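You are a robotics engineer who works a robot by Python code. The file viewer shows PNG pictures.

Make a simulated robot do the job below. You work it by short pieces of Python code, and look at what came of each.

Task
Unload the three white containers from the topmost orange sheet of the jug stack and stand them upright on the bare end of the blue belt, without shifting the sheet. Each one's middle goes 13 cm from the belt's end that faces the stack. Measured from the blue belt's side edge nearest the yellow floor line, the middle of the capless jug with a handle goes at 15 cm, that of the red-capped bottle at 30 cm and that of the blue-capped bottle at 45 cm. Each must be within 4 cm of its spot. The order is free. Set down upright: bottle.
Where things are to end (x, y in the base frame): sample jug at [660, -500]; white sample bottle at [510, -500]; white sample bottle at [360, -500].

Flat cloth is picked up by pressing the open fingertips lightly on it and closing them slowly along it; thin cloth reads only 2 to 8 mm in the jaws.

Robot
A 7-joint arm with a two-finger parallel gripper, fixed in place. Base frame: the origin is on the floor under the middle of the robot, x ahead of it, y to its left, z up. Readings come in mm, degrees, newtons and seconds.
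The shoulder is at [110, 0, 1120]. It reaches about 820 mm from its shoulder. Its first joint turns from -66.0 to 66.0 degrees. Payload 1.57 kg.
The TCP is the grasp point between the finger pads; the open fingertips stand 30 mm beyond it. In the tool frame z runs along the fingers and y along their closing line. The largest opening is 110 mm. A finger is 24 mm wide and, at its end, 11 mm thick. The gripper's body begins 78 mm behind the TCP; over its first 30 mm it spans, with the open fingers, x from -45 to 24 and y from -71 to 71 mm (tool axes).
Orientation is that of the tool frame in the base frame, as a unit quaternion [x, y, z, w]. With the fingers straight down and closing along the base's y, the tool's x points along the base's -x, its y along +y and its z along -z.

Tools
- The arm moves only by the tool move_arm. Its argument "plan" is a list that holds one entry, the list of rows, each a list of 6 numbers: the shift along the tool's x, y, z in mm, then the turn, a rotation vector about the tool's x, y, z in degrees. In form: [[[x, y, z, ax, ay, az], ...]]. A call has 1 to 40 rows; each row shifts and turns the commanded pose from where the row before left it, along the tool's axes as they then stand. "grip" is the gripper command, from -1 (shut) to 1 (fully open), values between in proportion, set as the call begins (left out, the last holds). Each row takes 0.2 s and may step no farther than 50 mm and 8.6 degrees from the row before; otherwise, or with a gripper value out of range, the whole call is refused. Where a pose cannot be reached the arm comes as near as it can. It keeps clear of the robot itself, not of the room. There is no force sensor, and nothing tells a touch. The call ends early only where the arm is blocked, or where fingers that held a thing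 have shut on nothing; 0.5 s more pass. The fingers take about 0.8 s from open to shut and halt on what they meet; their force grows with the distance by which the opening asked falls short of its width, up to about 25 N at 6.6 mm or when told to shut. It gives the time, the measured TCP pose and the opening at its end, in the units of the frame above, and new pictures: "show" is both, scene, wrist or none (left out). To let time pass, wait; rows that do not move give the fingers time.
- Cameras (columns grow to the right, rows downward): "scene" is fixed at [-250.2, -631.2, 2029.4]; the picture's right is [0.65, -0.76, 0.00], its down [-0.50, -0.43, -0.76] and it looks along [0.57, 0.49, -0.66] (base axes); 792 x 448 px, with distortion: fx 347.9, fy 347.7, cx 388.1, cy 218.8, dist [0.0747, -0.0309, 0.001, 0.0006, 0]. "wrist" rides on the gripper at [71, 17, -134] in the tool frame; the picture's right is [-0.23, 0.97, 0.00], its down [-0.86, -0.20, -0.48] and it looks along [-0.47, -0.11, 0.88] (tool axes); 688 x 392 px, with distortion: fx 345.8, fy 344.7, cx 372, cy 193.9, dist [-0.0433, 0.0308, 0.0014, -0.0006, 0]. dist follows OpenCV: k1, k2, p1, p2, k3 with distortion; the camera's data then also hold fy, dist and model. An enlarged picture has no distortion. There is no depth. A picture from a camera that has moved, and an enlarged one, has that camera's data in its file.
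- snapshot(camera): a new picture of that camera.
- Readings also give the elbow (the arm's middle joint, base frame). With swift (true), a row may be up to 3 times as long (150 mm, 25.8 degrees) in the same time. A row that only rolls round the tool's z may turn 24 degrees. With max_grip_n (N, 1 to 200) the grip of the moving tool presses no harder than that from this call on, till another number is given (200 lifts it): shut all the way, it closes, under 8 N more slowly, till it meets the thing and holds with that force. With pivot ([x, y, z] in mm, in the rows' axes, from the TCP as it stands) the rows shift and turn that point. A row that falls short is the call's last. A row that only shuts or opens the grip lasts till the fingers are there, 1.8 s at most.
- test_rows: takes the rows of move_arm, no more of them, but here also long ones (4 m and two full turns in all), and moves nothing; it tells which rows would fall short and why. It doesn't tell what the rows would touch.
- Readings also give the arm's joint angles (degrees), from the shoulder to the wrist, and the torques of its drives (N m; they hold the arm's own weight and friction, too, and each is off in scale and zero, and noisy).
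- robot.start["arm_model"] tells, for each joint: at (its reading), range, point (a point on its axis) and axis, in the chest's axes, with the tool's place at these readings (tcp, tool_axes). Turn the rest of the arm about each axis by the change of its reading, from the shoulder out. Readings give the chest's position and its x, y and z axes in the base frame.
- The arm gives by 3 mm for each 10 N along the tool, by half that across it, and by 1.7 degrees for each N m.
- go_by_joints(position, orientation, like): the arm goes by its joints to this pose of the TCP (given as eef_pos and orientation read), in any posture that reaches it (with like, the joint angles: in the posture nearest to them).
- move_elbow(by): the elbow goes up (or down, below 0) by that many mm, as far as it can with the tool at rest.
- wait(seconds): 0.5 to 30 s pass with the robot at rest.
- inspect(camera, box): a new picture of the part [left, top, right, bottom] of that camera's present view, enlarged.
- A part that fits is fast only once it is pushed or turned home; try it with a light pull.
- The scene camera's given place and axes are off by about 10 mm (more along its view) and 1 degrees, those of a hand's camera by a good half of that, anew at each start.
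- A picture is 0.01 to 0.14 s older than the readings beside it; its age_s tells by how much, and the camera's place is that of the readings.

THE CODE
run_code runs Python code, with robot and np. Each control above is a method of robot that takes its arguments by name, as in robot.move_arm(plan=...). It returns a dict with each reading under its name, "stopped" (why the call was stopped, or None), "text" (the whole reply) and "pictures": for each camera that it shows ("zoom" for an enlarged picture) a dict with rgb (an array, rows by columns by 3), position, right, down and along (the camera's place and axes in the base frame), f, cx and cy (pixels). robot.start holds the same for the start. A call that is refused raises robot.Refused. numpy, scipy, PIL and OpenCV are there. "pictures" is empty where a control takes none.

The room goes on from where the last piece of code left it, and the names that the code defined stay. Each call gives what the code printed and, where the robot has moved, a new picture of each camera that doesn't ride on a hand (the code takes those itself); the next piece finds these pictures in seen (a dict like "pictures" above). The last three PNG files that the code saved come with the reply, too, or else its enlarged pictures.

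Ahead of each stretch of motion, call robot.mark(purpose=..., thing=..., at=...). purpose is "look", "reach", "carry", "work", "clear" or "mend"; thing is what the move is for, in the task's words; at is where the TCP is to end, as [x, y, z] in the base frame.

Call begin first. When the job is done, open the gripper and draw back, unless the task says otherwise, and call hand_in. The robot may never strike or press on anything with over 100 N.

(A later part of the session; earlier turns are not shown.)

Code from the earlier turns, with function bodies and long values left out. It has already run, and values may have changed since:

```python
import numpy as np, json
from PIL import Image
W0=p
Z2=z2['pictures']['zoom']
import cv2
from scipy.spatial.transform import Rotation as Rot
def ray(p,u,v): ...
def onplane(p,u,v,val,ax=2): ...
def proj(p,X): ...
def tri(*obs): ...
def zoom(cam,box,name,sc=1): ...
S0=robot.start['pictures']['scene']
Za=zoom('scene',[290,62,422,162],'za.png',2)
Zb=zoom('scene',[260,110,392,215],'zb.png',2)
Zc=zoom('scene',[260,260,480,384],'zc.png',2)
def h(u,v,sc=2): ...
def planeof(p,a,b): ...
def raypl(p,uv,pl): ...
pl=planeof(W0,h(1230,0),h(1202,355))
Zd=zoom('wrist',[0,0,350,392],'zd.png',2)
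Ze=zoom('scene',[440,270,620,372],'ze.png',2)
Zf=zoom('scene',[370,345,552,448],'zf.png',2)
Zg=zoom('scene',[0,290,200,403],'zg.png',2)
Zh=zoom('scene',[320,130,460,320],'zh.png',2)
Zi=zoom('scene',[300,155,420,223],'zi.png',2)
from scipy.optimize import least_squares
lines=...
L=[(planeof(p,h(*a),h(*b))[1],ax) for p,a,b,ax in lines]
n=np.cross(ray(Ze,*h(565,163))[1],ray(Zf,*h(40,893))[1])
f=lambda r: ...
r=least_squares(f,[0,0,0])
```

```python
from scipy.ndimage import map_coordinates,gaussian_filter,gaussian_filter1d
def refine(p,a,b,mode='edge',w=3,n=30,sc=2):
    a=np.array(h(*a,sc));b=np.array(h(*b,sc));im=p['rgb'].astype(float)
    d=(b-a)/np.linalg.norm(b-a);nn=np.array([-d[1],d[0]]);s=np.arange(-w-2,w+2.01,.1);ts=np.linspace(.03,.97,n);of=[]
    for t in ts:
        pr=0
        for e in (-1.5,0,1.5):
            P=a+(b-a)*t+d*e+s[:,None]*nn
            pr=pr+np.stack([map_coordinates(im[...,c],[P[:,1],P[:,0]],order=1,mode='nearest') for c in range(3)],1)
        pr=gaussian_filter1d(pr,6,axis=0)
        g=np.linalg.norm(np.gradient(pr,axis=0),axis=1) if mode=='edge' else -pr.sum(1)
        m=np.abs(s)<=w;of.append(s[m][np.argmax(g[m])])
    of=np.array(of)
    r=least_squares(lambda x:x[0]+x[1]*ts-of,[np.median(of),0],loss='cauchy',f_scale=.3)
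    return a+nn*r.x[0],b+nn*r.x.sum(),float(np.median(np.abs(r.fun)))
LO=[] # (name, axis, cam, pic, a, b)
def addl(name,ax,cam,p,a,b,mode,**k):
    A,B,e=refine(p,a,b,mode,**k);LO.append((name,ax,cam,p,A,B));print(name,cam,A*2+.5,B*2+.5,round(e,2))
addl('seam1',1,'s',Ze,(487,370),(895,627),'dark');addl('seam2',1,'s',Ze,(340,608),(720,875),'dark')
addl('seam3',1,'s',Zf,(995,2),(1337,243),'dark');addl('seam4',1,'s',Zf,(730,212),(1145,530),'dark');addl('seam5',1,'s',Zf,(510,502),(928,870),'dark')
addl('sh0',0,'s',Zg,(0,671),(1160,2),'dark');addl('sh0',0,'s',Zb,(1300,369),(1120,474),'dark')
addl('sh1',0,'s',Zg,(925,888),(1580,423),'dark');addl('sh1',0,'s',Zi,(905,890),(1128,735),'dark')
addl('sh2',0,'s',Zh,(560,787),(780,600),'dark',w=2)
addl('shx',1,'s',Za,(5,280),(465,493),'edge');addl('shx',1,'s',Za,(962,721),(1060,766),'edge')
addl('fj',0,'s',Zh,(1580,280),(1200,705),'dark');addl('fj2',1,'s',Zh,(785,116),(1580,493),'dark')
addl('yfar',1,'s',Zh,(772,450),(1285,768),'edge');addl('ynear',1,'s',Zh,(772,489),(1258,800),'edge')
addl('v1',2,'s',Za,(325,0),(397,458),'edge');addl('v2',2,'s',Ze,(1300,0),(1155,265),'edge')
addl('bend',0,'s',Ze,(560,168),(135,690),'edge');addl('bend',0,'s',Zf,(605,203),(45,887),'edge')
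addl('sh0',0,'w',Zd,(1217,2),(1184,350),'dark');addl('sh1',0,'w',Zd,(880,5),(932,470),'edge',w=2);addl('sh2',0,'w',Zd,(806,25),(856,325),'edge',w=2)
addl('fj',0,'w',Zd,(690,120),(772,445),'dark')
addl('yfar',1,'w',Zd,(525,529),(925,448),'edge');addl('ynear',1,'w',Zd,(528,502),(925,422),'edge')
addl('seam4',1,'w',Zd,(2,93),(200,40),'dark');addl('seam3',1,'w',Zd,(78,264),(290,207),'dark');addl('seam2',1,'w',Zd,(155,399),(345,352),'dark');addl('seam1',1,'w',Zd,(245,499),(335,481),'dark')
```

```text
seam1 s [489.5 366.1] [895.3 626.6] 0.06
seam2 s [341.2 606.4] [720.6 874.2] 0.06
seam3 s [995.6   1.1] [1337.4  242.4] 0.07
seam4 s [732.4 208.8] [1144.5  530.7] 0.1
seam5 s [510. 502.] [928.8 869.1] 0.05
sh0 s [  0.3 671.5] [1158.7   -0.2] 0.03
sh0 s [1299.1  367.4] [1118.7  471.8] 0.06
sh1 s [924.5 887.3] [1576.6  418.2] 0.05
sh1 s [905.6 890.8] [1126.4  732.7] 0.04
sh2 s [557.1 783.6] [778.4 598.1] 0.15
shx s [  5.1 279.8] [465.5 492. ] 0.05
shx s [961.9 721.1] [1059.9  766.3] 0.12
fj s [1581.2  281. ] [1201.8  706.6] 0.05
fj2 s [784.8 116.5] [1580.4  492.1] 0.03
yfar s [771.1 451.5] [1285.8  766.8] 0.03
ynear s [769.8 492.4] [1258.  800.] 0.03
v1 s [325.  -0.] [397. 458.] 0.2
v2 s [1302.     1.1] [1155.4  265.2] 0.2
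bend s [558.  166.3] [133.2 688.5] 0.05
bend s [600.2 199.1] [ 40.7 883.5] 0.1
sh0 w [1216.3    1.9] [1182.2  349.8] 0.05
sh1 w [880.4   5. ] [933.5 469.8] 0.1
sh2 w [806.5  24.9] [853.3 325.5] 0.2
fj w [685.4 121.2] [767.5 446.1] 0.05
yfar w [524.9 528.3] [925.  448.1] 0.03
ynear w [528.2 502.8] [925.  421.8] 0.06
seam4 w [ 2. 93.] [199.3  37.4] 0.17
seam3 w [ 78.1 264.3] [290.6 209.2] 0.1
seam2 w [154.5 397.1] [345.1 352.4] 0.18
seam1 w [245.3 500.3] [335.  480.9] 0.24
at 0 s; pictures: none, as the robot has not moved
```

```python
R0=Rot.from_quat([0,1,0,0]).as_matrix()
PO=[('s',Zi,h(523,563),[338.5,105.3,1294]),('s',Zi,h(588,523),[361.5,105.3,1294]),('s',Zi,h(857,763),[338.5,-15,1294]),('s',Zi,h(917,722),[361.5,-15,1294])]
def corr(p,x):
    # x: rot (deg) and shift in camera's own axes
    C=np.stack([p['right'],p['down'],p['along']],1)
    C2=C@Rot.from_rotvec(x[:3],degrees=True).as_matrix()
    q=dict(p);q['right'],q['down'],q['along']=C2.T;q['position']=p['position']+C@x[3:6];return q
init={'seam1':(655,790),'seam2':(505,790),'seam3':(355,790),'seam4':(205,790),'seam5':(55,790),'sh0':(300,1200),'sh1':(300,900),'sh2':(300,600),'shx':(800,1200),'fj':(0,0),'fj2':(2400,0),'yfar':(1400,0),'ynear':(1300,0),'v1':(900,1200),'v2':(900,-700),'bend':(-380,780)}
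names=list(init)
def res(x):
    cs={'s':x[:6],'w':x[6:12]};V={n:x[12+2*i:14+2*i] for i,n in enumerate(names)};r=[]
    for n,ax,cam,p,A,B in LO:
        q=corr(p,cs[cam]);oth=[i for i in range(3) if i!=ax]
        for uv in (A,B):
            o,d=ray(q,*uv);e=V[n]-o[oth];e=e/np.linalg.norm(e)
            r.append((e[0]*d[oth[1]]-e[1]*d[oth[0]])/(0.0005 if cam=='s' else 0.0015))
    for cam,p,uv,X in PO:
        r+=list((proj(corr(p,cs[cam]),X)[0]-uv)/p['f']/0.0015)
    r+=list(x[:3]/1)+list(x[3:6]/[8,8,14])+list(x[6:9]/.6)+list(x[9:12]/5)
    for n in('fj','fj2','yfar','ynear'): r.append(V[n][1]/.5)
    for i in range(2,6): r.append((V[f'seam{i}'][1]-V['seam1'][1])/.2)
    r+=[(V['shx'][1]-V['sh0'][1]-2)/.5,(V['bend'][1]-V['seam1'][1]+30)/10,(V['v1'][0]-900)/500,(V['v2'][0]-900)/500]
    r+=[(V['sh0'][0]-V['sh1'][0])/12,(V['sh2'][0]-V['sh1'][0])/12]
    return np.array(r)
x0=np.r_[np.zeros(12),np.ravel([init[n] for n in names])].astype(float)
sol=least_squares(res,x0,loss='soft_l1',x_scale='jac')
sd=np.sqrt(np.diag(np.linalg.inv(sol.jac.T@sol.jac)))
print(np.round(sol.x[:12],2).tolist(),np.round(sd[:12],2).tolist())
for i,n in enumerate(names):print(n,sol.x[12+2*i:14+2*i],sd[12+2*i:14+2*i])
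for i,l in enumerate(LO):print(l[0],l[2],sol.fun[2*i:2*i+2],end='; ')
print(sol.fun[2*len(LO):])
```

```text
[-0.68, -1.15, -0.82, 12.66, 2.82, 2.41, -1.95, 0.87, 0.87, 0.61, -55.86, -0.37] [0.06, 0.12, 0.05, 2.96, 1.5, 10.9, 0.15, 0.25, 0.14, 4.59, 2.31, 4.93]
seam1 [ 423.1 1109.7] [5.1 7. ]
seam2 [ 311.6 1109.7] [4.5 7. ]
seam3 [ 308.3 1109.8] [4.4 7. ]
seam4 [ 197.5 1109.7] [3.3 7. ]
seam5 [  85.1 1109.7] [3.2 7. ]
sh0 [ 144.1 1328.7] [12.  11.3]
sh1 [ 161.8 1020.2] [5.4 6.6]
sh2 [150.6 728. ] [4.9 7. ]
shx [ 639.4 1330.7] [13.3 11.3]
fj [-42.6   0. ] [5.3 0.5]
fj2 [2240.2   -0. ] [6.9 0.5]
yfar [1367.2   -0. ] [3.9 0.5]
ynear [1286.4    0. ] [3.7 0.5]
v1 [900. 987.] [500.  712.7]
v2 [ 900.  -615.9] [500.   12.7]
bend [-436.6 1079.7] [ 5.1 12.2]
seam1 s [-0.3 -0.1]; seam2 s [-2.6 -2.6]; seam3 s [2.5 2.5]; seam4 s [-0.1  0.1]; seam5 s [-0.  0.]; sh0 s [0.7 0.4]; sh0 s [-0.7 -0.6]; sh1 s [-0.9 -0.2]; sh1 s [0.6 0.5]; sh2 s [-0.9  1. ]; shx s [-0.1  0. ]; shx s [0. 0.]; fj s [ 0.1 -0.1]; fj2 s [ 0. -0.]; yfar s [-0.1 -0.1]; ynear s [0.3 0.3]; v1 s [ 0.3 -0.3]; v2 s [ 0.8 -0.9]; bend s [0.  0.2]; bend s [-0.9  0.5]; sh0 w [-1.4  2.1]; sh1 w [-0.5  1.1]; sh2 w [ 0.7 -1.1]; fj w [ 0.9 -1.6]; yfar w [0.2 0.1]; ynear w [-0.6 -0.6]; seam4 w [-0.7  0.5]; seam3 w [-51.5 -61.1]; seam2 w [46.5 54.7]; seam1 w [0.2 0.2]; [ -0.    0.1   0.1  -0.   -0.5   0.4   0.3  -0.2  -0.7  -1.2  -0.8   1.6
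   0.4   0.2  -3.2   1.5   1.4   0.1 -11.2  -0.1   0.   -0.   -0.    0.
  -0.2   0.2   0.    0.   -0.    0.   -0.    0.   -1.5  -0.9]
at 0 s; pictures: none, as the robot has not moved
```

```python
for i,n in ((2,'seam2'),(3,'seam3'),(4,'seam4')): LO[i]=(n,)+LO[i][1:]
addl('seam5',1,'s',Zf,(215,806),(305,890),'dark')
sol=least_squares(res,x0,loss='soft_l1',x_scale='jac')
sd=np.sqrt(np.diag(np.linalg.inv(sol.jac.T@sol.jac)))
print(np.round(sol.x[:12],2).tolist(),np.round(sd[:12],2).tolist())
for i,n in enumerate(names):print(n,sol.x[12+2*i:14+2*i],sd[12+2*i:14+2*i])
for i,l in enumerate(LO):print(l[0],l[2],sol.fun[2*i:2*i+2],end='; ')
print(sol.fun[2*len(LO):])
```

```text
seam5 s [213.6 807.5] [302.1 893.1] 0.21
[-0.66, -1.1, -0.83, 11.77, 3.38, -0.63, -0.23, 0.92, 0.64, 0.66, 0.54, 0.33] [0.05, 0.12, 0.05, 2.93, 1.45, 10.35, 0.15, 0.2, 0.1, 4.2, 3.04, 4.53]
seam1 [646.7 801.6] [6.6 9.1]
seam2 [495.3 801.6] [5.1 9.1]
seam3 [344.7 801.6] [3.9 9.1]
seam4 [194.2 801.6] [3.2 9.1]
seam5 [ 42.6 801.6] [3.4 9.1]
sh0 [ 157.3 1317.1] [9.9 9.4]
sh1 [ 157.2 1025.5] [4.8 5.7]
sh2 [145.6 734.8] [4.4 6.1]
shx [ 654.9 1319.1] [10.9  9.4]
fj [-44.8   0. ] [5.1 0.5]
fj2 [2243.5   -0. ] [6.6 0.5]
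yfar [1368.6   -0. ] [3.7 0.5]
ynear [1288.    0.] [3.6 0.5]
v1 [900.  986.6] [500.  711.4]
v2 [ 900. -618.] [500.   12.1]
bend [-371.6  771.6] [ 4.8 13.5]
seam1 s [-0.1  0. ]; seam2 s [0.1 0.1]; seam2 s [-0.1 -0.1]; seam3 s [0.  0.1]; seam4 s [ 0.  -0.1]; sh0 s [0.5 0.3]; sh0 s [-0.6 -0.4]; sh1 s [-0.9 -0.2]; sh1 s [0.6 0.6]; sh2 s [-0.8  1. ]; shx s [-0.1  0. ]; shx s [0. 0.]; fj s [-0.  0.]; fj2 s [ 0.1 -0.1]; yfar s [ 0.  -0.1]; ynear s [ 0.2 -0. ]; v1 s [ 0.4 -0.4]; v2 s [ 0.8 -1. ]; bend s [-0.2  0.2]; bend s [-0.9  0.8]; sh0 w [-0.1  0.1]; sh1 w [-0.3  0.5]; sh2 w [ 0.6 -0.9]; fj w [ 0.1 -0.2]; yfar w [0.1 0.1]; ynear w [-0.2 -0.2]; seam4 w [-0.2  0.3]; seam3 w [ 0.1 -0.3]; seam2 w [ 0.2 -0.1]; seam1 w [ 0.1 -0. ]; seam5 s [-0.5  0.5]; [ 0.1  0.   0.2 -0.1 -0.5  0.3  0.3 -0.2 -0.7 -1.1 -0.8  1.5  0.4 -0.
 -0.4  1.5  1.1  0.1  0.1  0.1  0.  -0.  -0.   0.  -0.   0.  -0.   0.
 -0.  -0.  -0.   0.   0.  -1. ]
at 0 s; pictures: none, as the robot has not moved
```

```python
XS=sol.x[:6].copy();XW=sol.x[6:12].copy()
cs=lambda p:corr(p,XS);cw=lambda p:corr(p,XW)
ZS=1319
def vert(p,uv,xy):
    o,d=ray(p,*uv);t=((np.array(xy)-o[:2])@d[:2])/(d[:2]@d[:2]);return o+d*t
def width(p,a,b,X):
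    o,d1=ray(p,*a);_,d2=ray(p,*b);return 2*np.linalg.norm(X-o)*np.sin(np.arccos(d1@d2)/2)
a=cs(Za);b=cs(Zb)
J=onplane(b,*h(1113,348),ZS+3);print('jug base',J, 'right edge',onplane(b,*h(1204,325),ZS+10),'front',onplane(b,*h(1110,404),ZS+3))
T=vert(a,h(801,103),J[:2]);print('jug top',T,width(a,h(755,105),h(847,101),T))
T=vert(a,h(804,153),J[:2]);print('jug ring',T,width(a,h(749,155),h(859,151),T))
T=vert(a,h(828,450),J[:2]);print('jug mid',T,width(a,h(704,452),h(951,448),T))
print('red base pts',[onplane(cs(Zi),*h(*uv),ZS+3) for uv in [(305,205),(335,236),(390,251),(440,248)]])
for y in (220,240,260,280):
    T=onplane(a,*h(519,512),y,1);B=onplane(a,*h(201,650),y,1)
    print(y,'red top',T,round(width(a,h(464,517),h(574,507),T),1),'blue top',B,round(width(a,h(141,657),h(261,643),B),1))
print('wrist sees',[onplane(cw(Zd),*h(*uv),ZS+3) for uv in [(1340,450),(1355,423),(1374,402)]])
c=cs(Zc)
for z in (900,950,1000,1050,1100,1150,1200):
    P=onplane(c,*h(1253,655),z);print(z,P,np.linalg.norm(onplane(c,*h(1143,648),z)-onplane(c,*h(1265,746),z)).round(),vert(c,h(1290,400),P[:2]),vert(c,h(1235,190),P[:2]))
print([onplane(c,*h(*uv),1006) for uv in [(26,540),(207,735),(626,371)]])
Zj=zoom('scene',[395,268,475,375],'zj.png',2)
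Zk=zoom('scene',[250,300,460,448],'zk.png',2)
```

```text
jug base [ 577.9  225.8 1322. ] right edge [ 611.8  200.5 1329. ] front [ 543.   192.9 1322. ]
jug top [ 571.5  231.8 1613.1] 33.91272665135631
jug ring [ 571.5  231.8 1594.8] 40.94866974913452
jug mid [ 573.4  230.1 1478. ] 97.8841307519658
red base pts [array([ 383.3,  240.2, 1322. ]), array([ 379. ,  222.4, 1322. ]), array([ 384.2,  205.8, 1322. ]), array([ 394.2,  196.8, 1322. ])]
220 red top [ 410.3  220.  1513.7] 39.3 blue top [ 271.4  220.  1514.3] 39.4
240 red top [ 425.5  240.  1501.8] 40.2 blue top [ 283.4  240.  1502.4] 40.3
260 red top [ 440.7  260.  1489.9] 41.1 blue top [ 295.4  260.  1490.5] 41.2
280 red top [ 455.9  280.  1478. ] 42.1 blue top [ 307.4  280.  1478.6] 42.1
wrist sees [array([ 406.4,  195.3, 1322. ]), array([ 398.8,  197.3, 1322. ]), array([ 393.5,  200.5, 1322. ])]
900 [ 301.9 -358.8  900. ] 71.0 [ 300.6 -356.4 1111.8] [ 283.3 -327.6 1244.6]
950 [ 277.6 -371.4  950. ] 68.0 [ 276.4 -369.1 1152.4] [ 259.9 -341.5 1279.3]
1000 [ 253.4 -384.  1000. ] 65.0 [ 252.3 -381.8 1193.1] [ 236.4 -355.5 1314. ]
1050 [ 229.2 -396.5 1050. ] 62.0 [ 228.1 -394.4 1233.7] [ 213.  -369.4 1348.7]
1100 [ 204.9 -409.1 1100. ] 59.0 [ 203.9 -407.1 1274.3] [ 189.6 -383.4 1383.4]
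1150 [ 180.7 -421.6 1150. ] 56.0 [ 179.7 -419.8 1314.9] [ 166.2 -397.3 1418.2]
1200 [ 156.4 -434.2 1200. ] 52.0 [ 155.5 -432.4 1355.5] [ 142.8 -411.2 1452.9]
[array([ -69.9,   52.6, 1006. ]), array([ -70.1,  -81.3, 1006. ]), array([ 168.1,  -81.9, 1006. ])]
zj.png 1479.5 197.8 -207.8 (447, 792, 3)
zk.png 1086.8 497.3 -250.2 (447, 792, 3)
at 0 s; pictures: zj.png, zk.png
```

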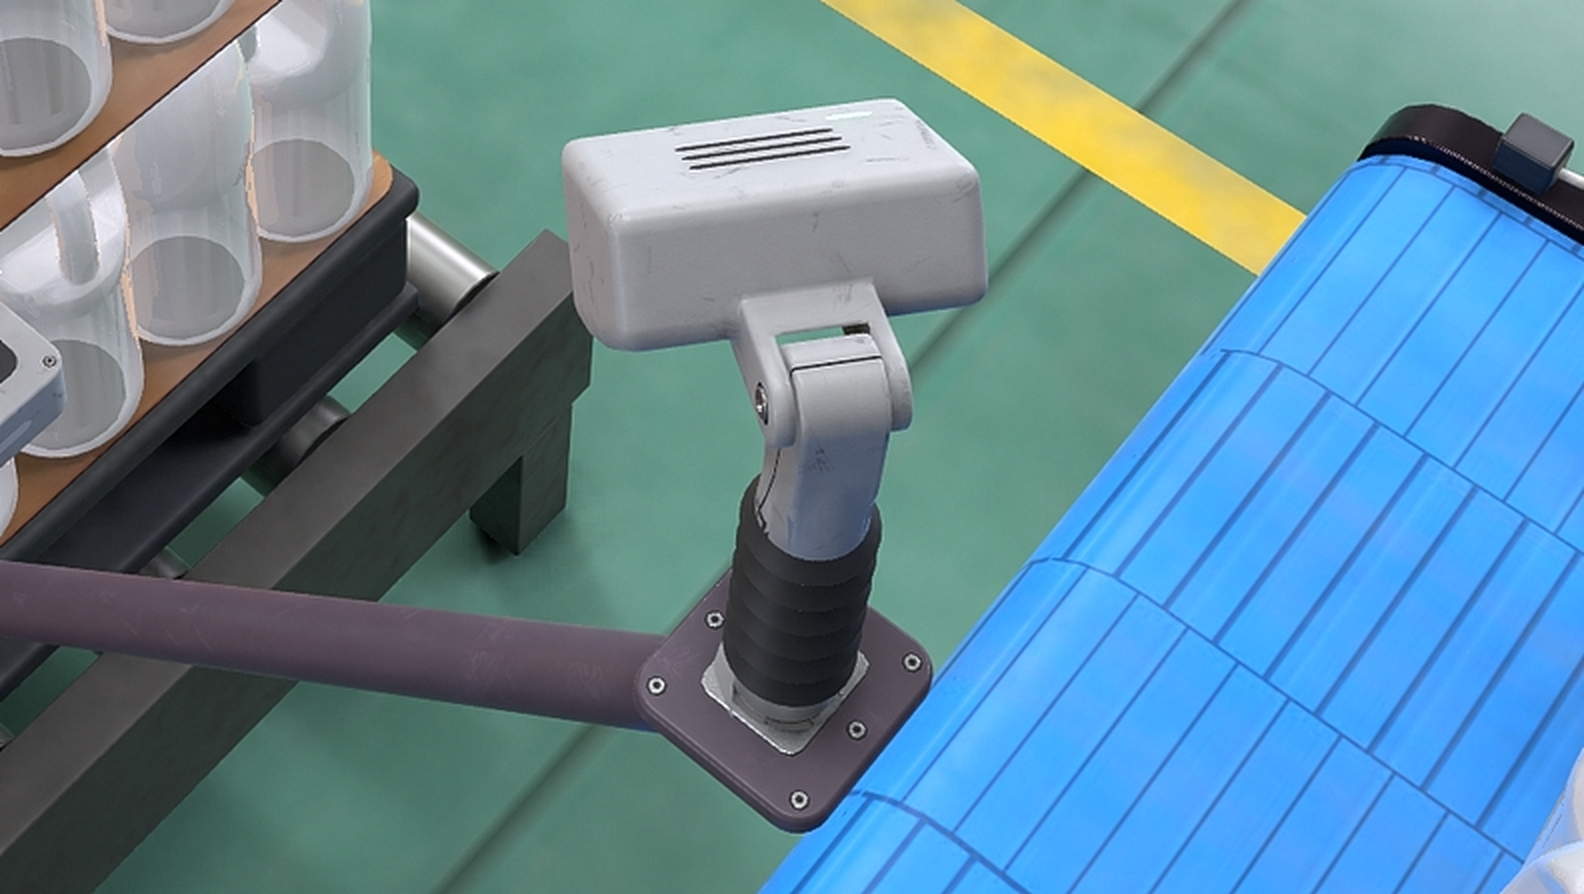

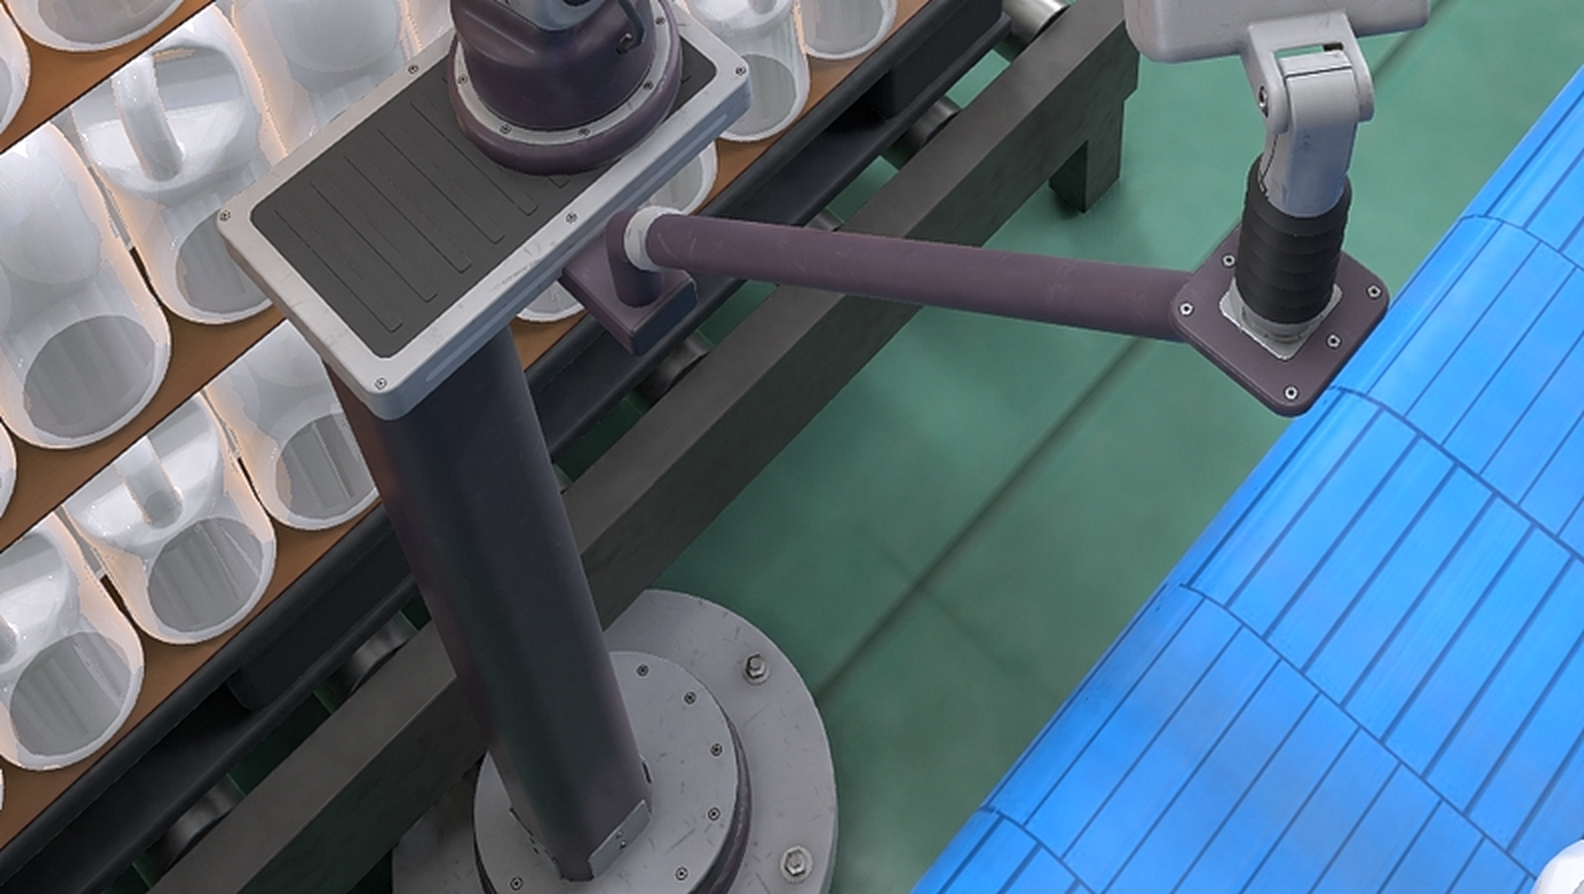

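```python
from scipy.interpolate import CubicSpline,PchipInterpolator
from scipy.spatial.transform import Slerp
# camera post depth from the tube's taper
k=cs(Zk)
u=refine(Zk,(680,215),(1180,270));l=refine(Zk,(680,270),(1170,338));print(u,l)
for xx in (340,585):
    f=lambda e:(xx,np.interp(xx,[e[0][0],e[1][0]],[e[0][1],e[1][1]]))
    print(xx,np.degrees(np.arccos(ray(k,*f(u))[1]@ray(k,*f(l))[1])))
print('belt side',[onplane(cs(Ze),*h(*uv),801.6) for uv in [(700,188),(1035,392)]])
def ori(az,tilt):
    # az: heading of fingers, tilt: below the horizontal; camera underneath
    return Rot.from_euler('z',az,degrees=True)*Rot.from_euler('y',90+tilt,degrees=True)
AM=robot.start['arm_model'];CH=np.array(robot.start['chest position'])
def fk(q):
    Rm=np.eye(3);t=np.zeros(3);pts=[];axs=[]
    for i in range(7):
        a=np.array(AM['axis'][i]);a=a/np.linalg.norm(a);p=np.array(AM['point'][i])
        pts.append(Rm@p+t+CH);axs.append(Rm@a)
        Ri=Rot.from_rotvec(a*np.radians(q[i]-AM['at'][i])).as_matrix()
        t=t+Rm@(p-Ri@p);Rm=Rm@Ri
    return Rm@AM['tcp']+t+CH,Rm@np.array(AM['tool_axes']).T,np.array(pts),np.array(axs)
LIM=np.array(AM['range'])
def ik(q,P,R):
    q=np.array(q,float)
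    for _ in range(60):
        p,Rm,pts,ax=fk(q)
        e=np.r_[(P-p)/300,Rot.from_matrix(R.as_matrix()@Rm.T).as_rotvec()]
        if np.linalg.norm(e)<1e-4:break
        Jm=np.vstack([np.cross(ax,p-pts).T/300,ax.T])
        q=np.clip(q+np.degrees(Jm.T@np.linalg.solve(Jm@Jm.T+1e-3*np.eye(6),e)),LIM[:,0],LIM[:,1])
    return q,np.linalg.norm(e)*300
def path(way,v=40,w=7,blend=60,acc=14):
    # way: rows of x,y,z,az,tilt ; rounded corners, eased ends
    W=np.array(way,float);sc=np.array([1,1,1,v/w,v/w])
    dist=lambda d:np.maximum(np.linalg.norm(d[...,:3],axis=-1),np.linalg.norm(d[...,3:],axis=-1)*v/w)
    bl=np.broadcast_to(blend,(max(len(W)-2,1),));pts=[W[0]]
    for i in range(1,len(W)-1):
        d0=W[i]-W[i-1];d1=W[i+1]-W[i]
        A=W[i]-d0*min(.5,bl[i-1]/dist(d0));B=W[i]+d1*min(.5,bl[i-1]/dist(d1))
        pts+=[(1-t)**2*A+2*t*(1-t)*W[i]+t*t*B for t in np.linspace(0,1,21)]
    pts=np.array(pts+[W[-1]]);s=np.r_[0,np.cumsum(dist(np.diff(pts,axis=0)))];Lg=s[-1]
    vm=min(v,np.sqrt(Lg*acc));ta=vm/acc;T=Lg/vm+ta;n=int(np.ceil(T));t=np.arange(1,n+1)*T/n
    ss=np.where(t<ta,acc*t*t/2,np.where(t>T-ta,Lg-acc*(T-t)**2/2,vm*(t-ta/2)))
    return np.stack([np.interp(ss,s,pts[:,j]) for j in range(5)],1)
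CUR=np.array([350,50.3,1324,0,90.])
def rows(P,cur=None):
    c=CUR if cur is None else cur;out=[]
    for n in P:
        R=ori(*c[3:]);out.append([float(x) for x in np.r_[R.inv().apply(n[:3]-c[:3]),(R.inv()*ori(*n[3:])).as_rotvec(degrees=True)]]);c=n
    return out
def box(x,y,z,n=6): return np.array(np.meshgrid(np.linspace(*x,n),np.linspace(*y,n),np.linspace(*z,n))).reshape(3,-1).T
HAND=np.vstack([box((-12,12),(55,68),(-78,30)),box((-12,12),(-68,-55),(-78,30)),box((-45,24),(-73,73),(-135,-78),9),box((50,95),(-8,42),(-160,-120)),box((-38,38),(-38,38),(-270,-135))])
def dcyl(X,c,r,z0,z1):
    a=np.linalg.norm(X[:,:2]-c,axis=1)-r;b=np.maximum(z0-X[:,2],X[:,2]-z1)
    return (np.hypot(np.maximum(a,0),np.maximum(b,0))+np.minimum(np.maximum(a,b),0)).min()
def dbox(X,lo,hi):
    d=np.maximum(np.array(lo)-X,X-np.array(hi));return (np.linalg.norm(np.maximum(d,0),axis=1)+np.minimum(d.max(1),0)).min()
OBS={'stack':lambda X:dbox(X,[-700,150,0],[660,1300,1319]),'belt':lambda X:dbox(X,[-400,-2000,0],[850,-370,800]),'beltjugs':lambda X:dbox(X,[-400,-2000,0],[850,-625,1092]),
'post':lambda X:dbox(X,[70,-490,1100],[240,-350,1500]),
'blue':lambda X:dcyl(X,[280,235],40,1319,1506),'red':lambda X:dcyl(X,[422,235],42,1319,1506),'jug':lambda X:dcyl(X,[572,232],50,1319,1612)}
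Q=robot.start['joint angles']
def check(P,held=None,skip=(),q=None,every=2):
    q=Q if q is None else q;mn={}
    for i,n in enumerate(P):
        R=ori(*n[3:]);X=R.apply(HAND)+n[:3];q,e=ik(q,n[:3],R);pts=fk(q)[2]
        A=np.vstack([np.linspace(pts[1],pts[3],12),np.linspace(pts[3],pts[5],10)])
        for k,f in OBS.items():
            if k in skip:continue
            items=[('hand',f(X)),('arm',f(A)-50)]
            if held is not None:
                r,dn,up=held;th=np.linspace(0,6.28,24)
                H=np.vstack([np.c_[r*np.cos(th),r*np.sin(th),np.full(24,z)] for z in np.linspace(-dn,up,10)])+n[:3];items.append(('held',f(H)))
            for nm,d in items:
                if d<mn.get((nm,k),(90,))[0]:mn[(nm,k)]=(round(float(d)),i)
        if i%every==0 or i==len(P)-1:print(i,n,'q',q.round(),'e',round(e,1),'elb',pts[3].round())
    print(mn);return q
def back(g,d):
    g=np.array(g,float);g[:3]-=ori(*g[3:]).apply([0,0,d]);return g
GB=np.array([280,235,1319+95,58,22.])
P=path([CUR,[270,60,1420,30,55],back(GB,125)],blend=120)
check(P);print(robot.test_rows(plan=[rows(np.vstack([P,[GB]]))])['text'])
```

```text
(array([339.9, 106.3]), array([589.7, 134.8]), 0.18514991548615206) (array([339.8, 134.4]), array([584.6, 170.1]), 0.11132841595773346)
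340 1.3159250567704637
585 1.6563145291656054
belt side [array([ 805.5, -436.1,  801.6]), array([ 801.8, -604.1,  801.6])]
0 [ 348.    50.5 1326.4    0.8   89.1] q [ -9.  -2.  13.  73.   0. 109.  22.] e 0.0 elb [ 123.    8. 1457.]
2 [ 331.8   52.5 1345.9    6.8   82. ] q [-10.  -8.  14.  74.  -0. 106.  17.] e 0.0 elb [  88.    2. 1457.]
4 [ 308.    55.4 1374.4   15.7   71.6] q [-12. -16.  12.  75.   1. 102.   9.] e 0.0 elb [  41.   -9. 1450.]
6 [ 285.4   61.3 1400.6   24.6   61.3] q [-15. -23.   9.  76.   4.  98.   1.] e 0.0 elb [   3.  -24. 1439.]
8 [ 265.1   74.1 1421.8   33.5   50.9] q [-19. -30.   6.  78.   8.  93.  -5.] e 0.0 elb [ -27.  -43. 1426.]
10 [ 247.3   93.9 1438.    42.4   40.4] q [-23. -35.   4.  81.  14.  85. -10.] e 0.0 elb [ -50.  -67. 1410.]
12 [ 231.1  118.1 1450.9   51.2   30. ] q [-28. -40.   2.  87.  20.  75. -15.] e 0.0 elb [ -65.  -93. 1394.]
14 [ 220.   134.6 1459.7   57.2   22.9] q [-32. -43.   1.  92.  24.  68. -19.] e 0.0 elb [ -69. -112. 1384.]
15 [ 218.6  136.7 1460.8   58.    22. ] q [-33. -43.   1.  92.  25.  67. -19.] e 0.0 elb [ -69. -114. 1383.]
{('hand', 'stack'): (28, 2), ('hand', 'blue'): (50, 10), ('hand', 'red'): (73, 0)}
every row is in reach
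at 0 s; pictures: scene
```

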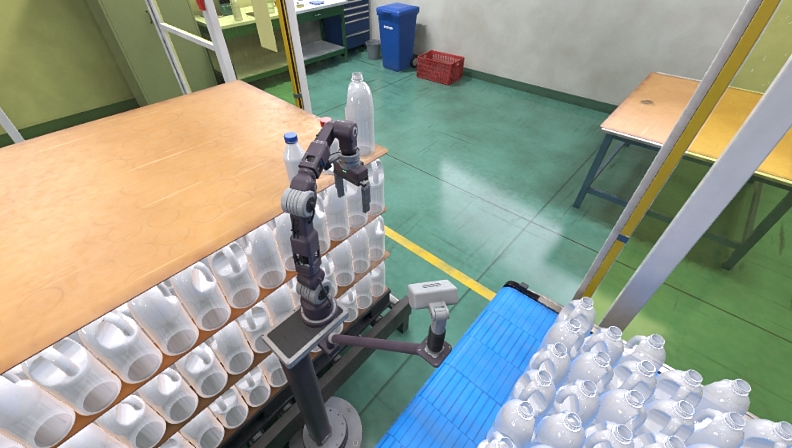

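```python
def up(g,d): g=np.array(g,float);g[2]+=d;return g
PB=np.array([360,-500,895,-60,22.])
GR=np.array([422,235,1414,42,22.]);PR=np.array([510,-500,895,-68,22.])
GJ=np.array([572,232,1598,27,0.]);PJ=np.array([660,-500,1079,-48,0.])
q=check(path([CUR,[270,60,1420,30,55],back(GB,125),GB]),every=99)
print('carry blue');P1=path([GB,up(GB,45),[340,70,1455,20,22],[470,-200,1240,-29,22],[385,-480,990,-57,22],up(PB,30)],blend=[25,90,150,60]);q=check(P1,(40,95,92),('blue',),q,4)
OBS0=dict(OBS)
OBS['blue']=lambda X:dcyl(X,[360,-500],40,800,987)
print('to red');P2=path([PB,back(PB,100),[420,-280,1130,-42,22],[400,-20,1400,0,22],back(GR,125)],blend=[30,120,120]);q=check(P2,None,(),q,3)
print('carry red');P3=path([GR,up(GR,45),[450,70,1455,12,22],[540,-220,1230,-32,22],[512,-485,985,-65,22],up(PR,30),PR],blend=[25,90,150,60,10]);q=check(P3,(42,95,92),('red',),q,4)
OBS['red']=lambda X:dcyl(X,[510,-500],42,800,987)
print('to jug');P4=path([PR,back(PR,100),[500,-230,1200,-35,15],[470,20,1500,5,4],back(GJ,125),GJ],blend=[30,120,120,20]);q=check(P4,None,(),q,4)
print('carry jug');P5=path([GJ,up(GJ,25),[590,60,1622,7,0],[680,-230,1400,-22,0],[662,-490,1160,-46,0],up(PJ,30),PJ],blend=[15,70,150,60,10]);q=check(P5,(50,279,14),('jug',),q,3)
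OBS=OBS0
for seq in ([[270,60,1420,30,55],back(GB,125),GB,*P1[::3],PB,*P2[::3],GR],[back(GR,125),GR,*P3[::3],PR,*P4[::3],GJ],[back(GJ,125),GJ,up(GJ,25),*P5[2::3],PJ]):
    print(robot.test_rows(plan=[rows(np.array(seq,float))])['text'])
```

```text
0 [ 348.1   50.5 1326.3    0.7   89.2] q [ -9.  -2.  13.  73.   0. 109.  22.] e 0.0 elb [ 123.    8. 1457.]
18 [ 280.  235. 1414.   58.   22.] q [-28. -33.  12. 103.  30.  44. -24.] e 0.0 elb [ -34.  -71. 1417.]
{('hand', 'stack'): (28, 2), ('hand', 'blue'): (15, 16), ('hand', 'red'): (26, 18)}
carry blue
0 [ 280.   235.  1420.6   58.    22. ] q [-28. -32.  12. 102.  30.  45. -23.] e 0.0 elb [ -33.  -70. 1418.]
4 [ 308.6  156.5 1457.1   39.9   22. ] q [-16. -35.  11.  94.  21.  53. -13.] e 0.0 elb [ -58.  -43. 1410.]
8 [ 358.9   31.4 1422.    13.1   22. ] q [  0. -38.   6. 106.  13.  45. -10.] e 0.0 elb [ -77.    3. 1402.]
12 [ 414.   -83.8 1332.6   -7.9   22. ] q [ 14. -31.   4. 125.  12.  18. -11.] e 0.0 elb [ -34.   38. 1423.]
16 [ 448.6 -200.9 1236.6  -26.9   22. ] q [ 30. -11.   8. 136.  16. -14. -12.] e 0.0 elb [  80.   20. 1456.]
20 [ 434.3 -317.5 1135.1  -40.8   22. ] q [ 36.  15.  -1. 141.   6. -45.  -2.] e 0.0 elb [ 201.  -67. 1438.]
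24 [ 399.9 -430.9 1033.8  -52.1   22. ] q [ 47.  40.  -3. 132.   1. -60.   2.] e 0.0 elb [ 270. -177. 1358.]
28 [ 362.3 -498.2  931.   -59.7   22. ] q [ 54.  61.  -4. 118.   2. -67.   4.] e 0.0 elb [ 287. -251. 1260.]
29 [ 360. -500.  925.  -60.   22.] q [ 55.  62.  -4. 118.   2. -68.   4.] e 0.0 elb [ 287. -254. 1254.]
{('hand', 'stack'): (61, 0), ('held', 'stack'): (7, 0), ('hand', 'red'): (26, 1), ('held', 'red'): (52, 3), ('arm', 'stack'): (73, 13), ('hand', 'post'): (11, 26), ('arm', 'post'): (13, 29), ('held', 'belt'): (30, 29), ('hand', 'beltjugs'): (63, 29), ('hand', 'belt'): (82, 29), ('held', 'beltjugs'): (85, 29)}
to red
0 [ 356.8 -494.5  897.6  -60.    22. ] q [ 55.  67.  -4. 117.   2. -71.   4.] e 0.0 elb [ 292. -263. 1228.]
3 [ 320.1 -419.2  937.5  -59.3   22. ] q [ 54.  61.  -2. 140.   3. -88.   3.] e 0.0 elb [ 288. -249. 1261.]
6 [ 363.7 -353.9 1025.4  -51.5   22. ] q [ 48.  40.   5. 147.   7. -79.  -2.] e 33.8 elb [ 268. -176. 1360.]
9 [ 402.5 -286.9 1114.8  -42.4   22. ] q [ 56.  15.  26. 147.  17. -55. -12.] e 37.7 elb [ 181.  -84. 1439.]
12 [ 414.2 -209.4 1203.2  -30.6   22. ] q [ 50. -11.  23. 147.   3. -27.   2.] e 16.1 elb [  93.   36. 1455.]
15 [ 408.3 -127.4 1288.5  -17.3   22. ] q [ 20. -29.   5. 141. -19.   0.  21.] e 0.0 elb [ -20.   50. 1428.]
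18 [ 398.3  -41.6 1369.3   -2.6   22. ] q [ -5. -36.   2. 124. -18.  25.  21.] e 0.0 elb [ -67.  -15. 1408.]
21 [ 373.3   53.5 1424.7   17.4   22. ] q [-25. -37.   2. 110. -13.  40.  15.] e 0.0 elb [ -54.  -76. 1406.]
24 [ 343.2  137.3 1453.9   37.2   22. ] q [-42. -34.   2. 100.  -7.  46.   9.] e 0.0 elb [ -14. -109. 1415.]
26 [ 335.9  157.4 1460.8   42.    22. ] q [-46. -32.   2.  98.  -6.  47.   7.] e 0.0 elb [  -1. -112. 1419.]
{('hand', 'belt'): (54, 0), ('hand', 'beltjugs'): (68, 0), ('hand', 'post'): (20, 5), ('arm', 'post'): (20, 0), ('hand', 'blue'): (15, 0), ('arm', 'stack'): (60, 14), ('hand', 'stack'): (87, 21), ('hand', 'red'): (49, 23)}
carry red
0 [ 422.   235.  1420.8   42.    22. ] q [-45. -17.   1. 100.  -7.  29.   7.] e 0.0 elb [  59.  -50. 1450.]
4 [ 439.1  134.8 1455.9   23.8   22. ] q [-32. -21.   3.  96. -16.  38.  18.] e 0.0 elb [  29.  -49. 1444.]
8 [ 473.2   -4.6 1397.1    0.7   22. ] q [-11. -23.   2. 113. -26.  24.  29.] e 0.0 elb [   6.  -19. 1441.]
12 [ 510.2 -125.3 1303.3  -17.6   22. ] q [ 56. -15.  39. 129. -34.  -7.  42.] e 0.0 elb [  88.   62. 1451.]
16 [ 530.3 -245.4 1204.   -34.7   22. ] q [ 58.  11.  43. 118.  54. -25. -52.] e 0.0 elb [ 168.  -61. 1447.]
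20 [ 525.  -362.  1098.7  -49.7   22. ] q [ 58.  35.  39. 114.  43. -48. -45.] e 0.0 elb [ 235. -171. 1383.]
24 [ 513.1 -474.4  989.6  -63.8   22. ] q [ 58.  58.  32.  95.  39. -54. -44.] e 0.0 elb [ 279. -245. 1280.]
28 [ 510. -500.  895.  -68.   22.] q [ 56.  73.  30.  83.  34. -58. -41.] e 0.0 elb [ 303. -267. 1194.]
{('hand', 'stack'): (59, 0), ('held', 'stack'): (7, 0), ('hand', 'jug'): (35, 1), ('held', 'jug'): (56, 2), ('arm', 'stack'): (61, 12), ('arm', 'post'): (54, 26), ('hand', 'blue'): (26, 26), ('held', 'blue'): (69, 28), ('held', 'belt'): (0, 28), ('hand', 'beltjugs'): (70, 28), ('hand', 'belt'): (52, 28), ('held', 'beltjugs'): (83, 26)}
to jug
0 [ 507.6 -494.1  897.6  -68.    22. ] q [ 56.  73.  30.  85.  34. -59. -40.] e 0.0 elb [ 302. -266. 1199.]
4 [ 478.6 -389.3  968.4  -63.6   21.1] q [ 54.  58.  35. 116.  36. -75. -32.] e 0.0 elb [ 294. -232. 1281.]
8 [ 490.7 -299.5 1098.9  -47.5   17.6] q [ 56.  32.  44. 133.  38. -66. -32.] e 0.0 elb [ 235. -153. 1394.]
12 [ 495.  -205.8 1227.   -31.3   13.9] q [ 64.   1.  51. 135.  32. -35. -23.] e 0.0 elb [ 138.  -12. 1456.]
16 [ 485.  -105.4 1349.6  -15.1    9.5] q [ 40. -20.  26. 131.  -5. -13.  14.] e 0.0 elb [  44.   69. 1444.]
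20 [ 473.1   -1.2 1468.8    1.4    5.1] q [  6. -25.  11. 112. -16.   8.  20.] e 0.0 elb [  -7.   16. 1437.]
24 [ 463.7  123.8 1565.6   19.7    1.3] q [-15. -18.  11.  88. -15.  23.  18.] e 0.0 elb [  31.  -16. 1448.]
28 [ 547.4  219.5 1598.    27.     0. ] q [-20.   4.  18.  62. -25.  27.  21.] e 0.0 elb [ 150.   23. 1454.]
30 [ 572.  232. 1598.   27.    0.] q [-21.   9.  19.  55. -28.  29.  22.] e 0.0 elb [ 179.   36. 1448.]
{('hand', 'belt'): (55, 0), ('hand', 'beltjugs'): (75, 0), ('arm', 'post'): (55, 0), ('hand', 'blue'): (26, 0), ('hand', 'red'): (13, 0), ('arm', 'stack'): (56, 15), ('hand', 'jug'): (5, 28)}
carry jug
0 [ 572.   232.  1604.9   27.     0. ] q [-21.  10.  20.  51. -28.  31.  20.] e 0.0 elb [ 185.   39. 1447.]
3 [ 580.5  150.9 1622.5   17.6    0. ] q [-15.   9.  18.  48. -26.  36.  19.] e 0.0 elb [ 180.   27. 1449.]
6 [ 598.3   36.9 1600.3    4.8    0. ] q [ -5.   4.  10.  60. -22.  28.  19.] e 0.0 elb [ 158.    9. 1454.]
9 [ 626.2  -56.7 1532.7   -4.7    0. ] q [ -3.   3.  -4.  82. -39.   7.  39.] e 0.0 elb [ 153.    0. 1455.]
12 [ 653.7 -148.3 1462.1  -13.8    0. ] q [-30.  14. -51.  90. -33. -12.  43.] e 0.0 elb [ 203.   29. 1443.]
15 [ 670.4 -239.4 1387.6  -22.7    0. ] q [-18.  28. -55.  93. -23. -26.  43.] e 0.0 elb [ 278.   32. 1410.]
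18 [ 673.1 -328.5 1309.1  -31.1    0. ] q [ -7.  42. -55.  92. -12. -35.  44.] e 0.0 elb [ 348.    7. 1358.]
21 [ 667.1 -415.8 1228.5  -39.1    0. ] q [  3.  58. -55.  85.  -1. -38.  45.] e 0.0 elb [ 400.  -38. 1287.]
24 [ 661.2 -493.5 1140.1  -46.8    0. ] q [ 12.  75. -57.  69.  14. -33.  43.] e 0.0 elb [ 426.  -90. 1195.]
27 [ 660. -500. 1079.  -48.    0.] q [ 13.  83. -58.  65.  24. -34.  40.] e 0.0 elb [ 432.  -96. 1145.]
{('arm', 'stack'): (70, 1), ('held', 'stack'): (7, 0), ('held', 'red'): (59, 27), ('held', 'belt'): (0, 27), ('hand', 'beltjugs'): (57, 26), ('held', 'beltjugs'): (75, 25), ('hand', 'red'): (63, 26)}
would fall short: row 17, 18, 19, 20, 21, 22, 23, 24 (row 17: joint 1, 4 at its end (1 is at the shoulder); short by 49.0 mm and 4.0 degrees; another posture of the arm reaches the last pose)
would fall short: row 8 (row 8: joint 1 at its end (1 is at the shoulder); short by 87.0 mm and 10.0 degrees; another posture of the arm reaches the last pose)
every row is in reach
at 0 s; pictures: scene
```

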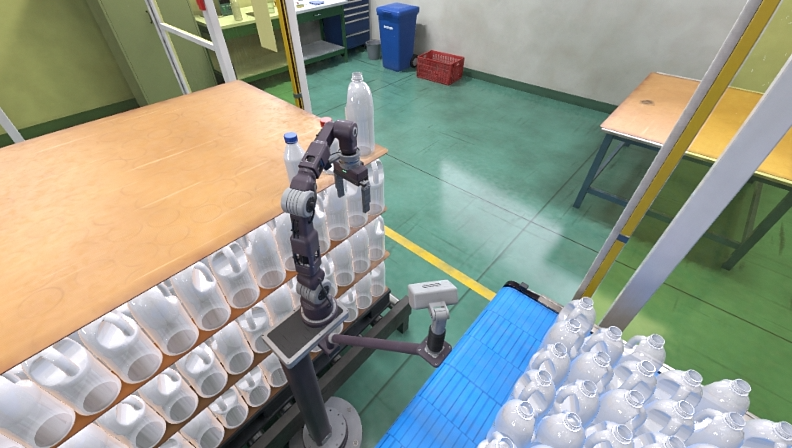

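```python
LOG=[]
def go(P,show='none',**k):
    global CUR,Q
    rr=rows(P);t=robot.test_rows(plan=[rr])['text']
    if 'every row is in reach' not in t: raise Exception(t)
    if show!='none':k['show']=show
    r=robot.move_arm(plan=[rr],**k);CUR=np.array(P[-1],float);Q=r['joint angles'];LOG.append(r)
    dr=(Rot.from_quat(r['orientation'])*ori(*CUR[3:]).inv()).as_rotvec(degrees=True)
    print('stopped',r['stopped'],'cmd',CUR,'err',np.array(r['eef_pos'])-CUR[:3],np.round(dr,2).tolist(),'open',r['opening'],'\n q',Q,'tq',r['joint torques'],'elbow',r['elbow'],'t',r['t']);return r
def save(p,name,sc=2):
    im=Image.fromarray(p['rgb']);im.resize((im.width*sc,im.height*sc),Image.LANCZOS).save(name)
robot.mark(purpose='reach',thing='blue-capped bottle',at=[280,235,1414])
r=go(path([CUR,[270,60,1420,30,55],back(GB,125)],blend=120),show='wrist')
W1=r['pictures']['wrist'];save(W1,'w1.png')
Z1a=zoom('scene',[260,105,392,205],'z1a.png',2)
Z1b=zoom('scene',[300,62,420,165],'z1b.png',2)
```

```text
stopped None cmd [ 218.6  136.7 1460.8   58.    22. ] err [ 1.1 -0.8  0.9] [-0.04, -0.09, 0.14] open 109.9 
 q [-33.2, -43.4, 0.9, 92.2, 24.6, 66.8, -19.2] tq [0.48, 2.1, -0.31, -3.17, -0.06, -1.1, 0.05] elbow [-66.0, -115.9, 1381.8] t 3.8
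z1a.png 1565.2 672.7 508.9 (447, 792, 3)
z1b.png 1534.3 518.9 683.2 (447, 792, 3)
at 4 s; pictures: scene, w1.png, z1a.png, z1b.png
```

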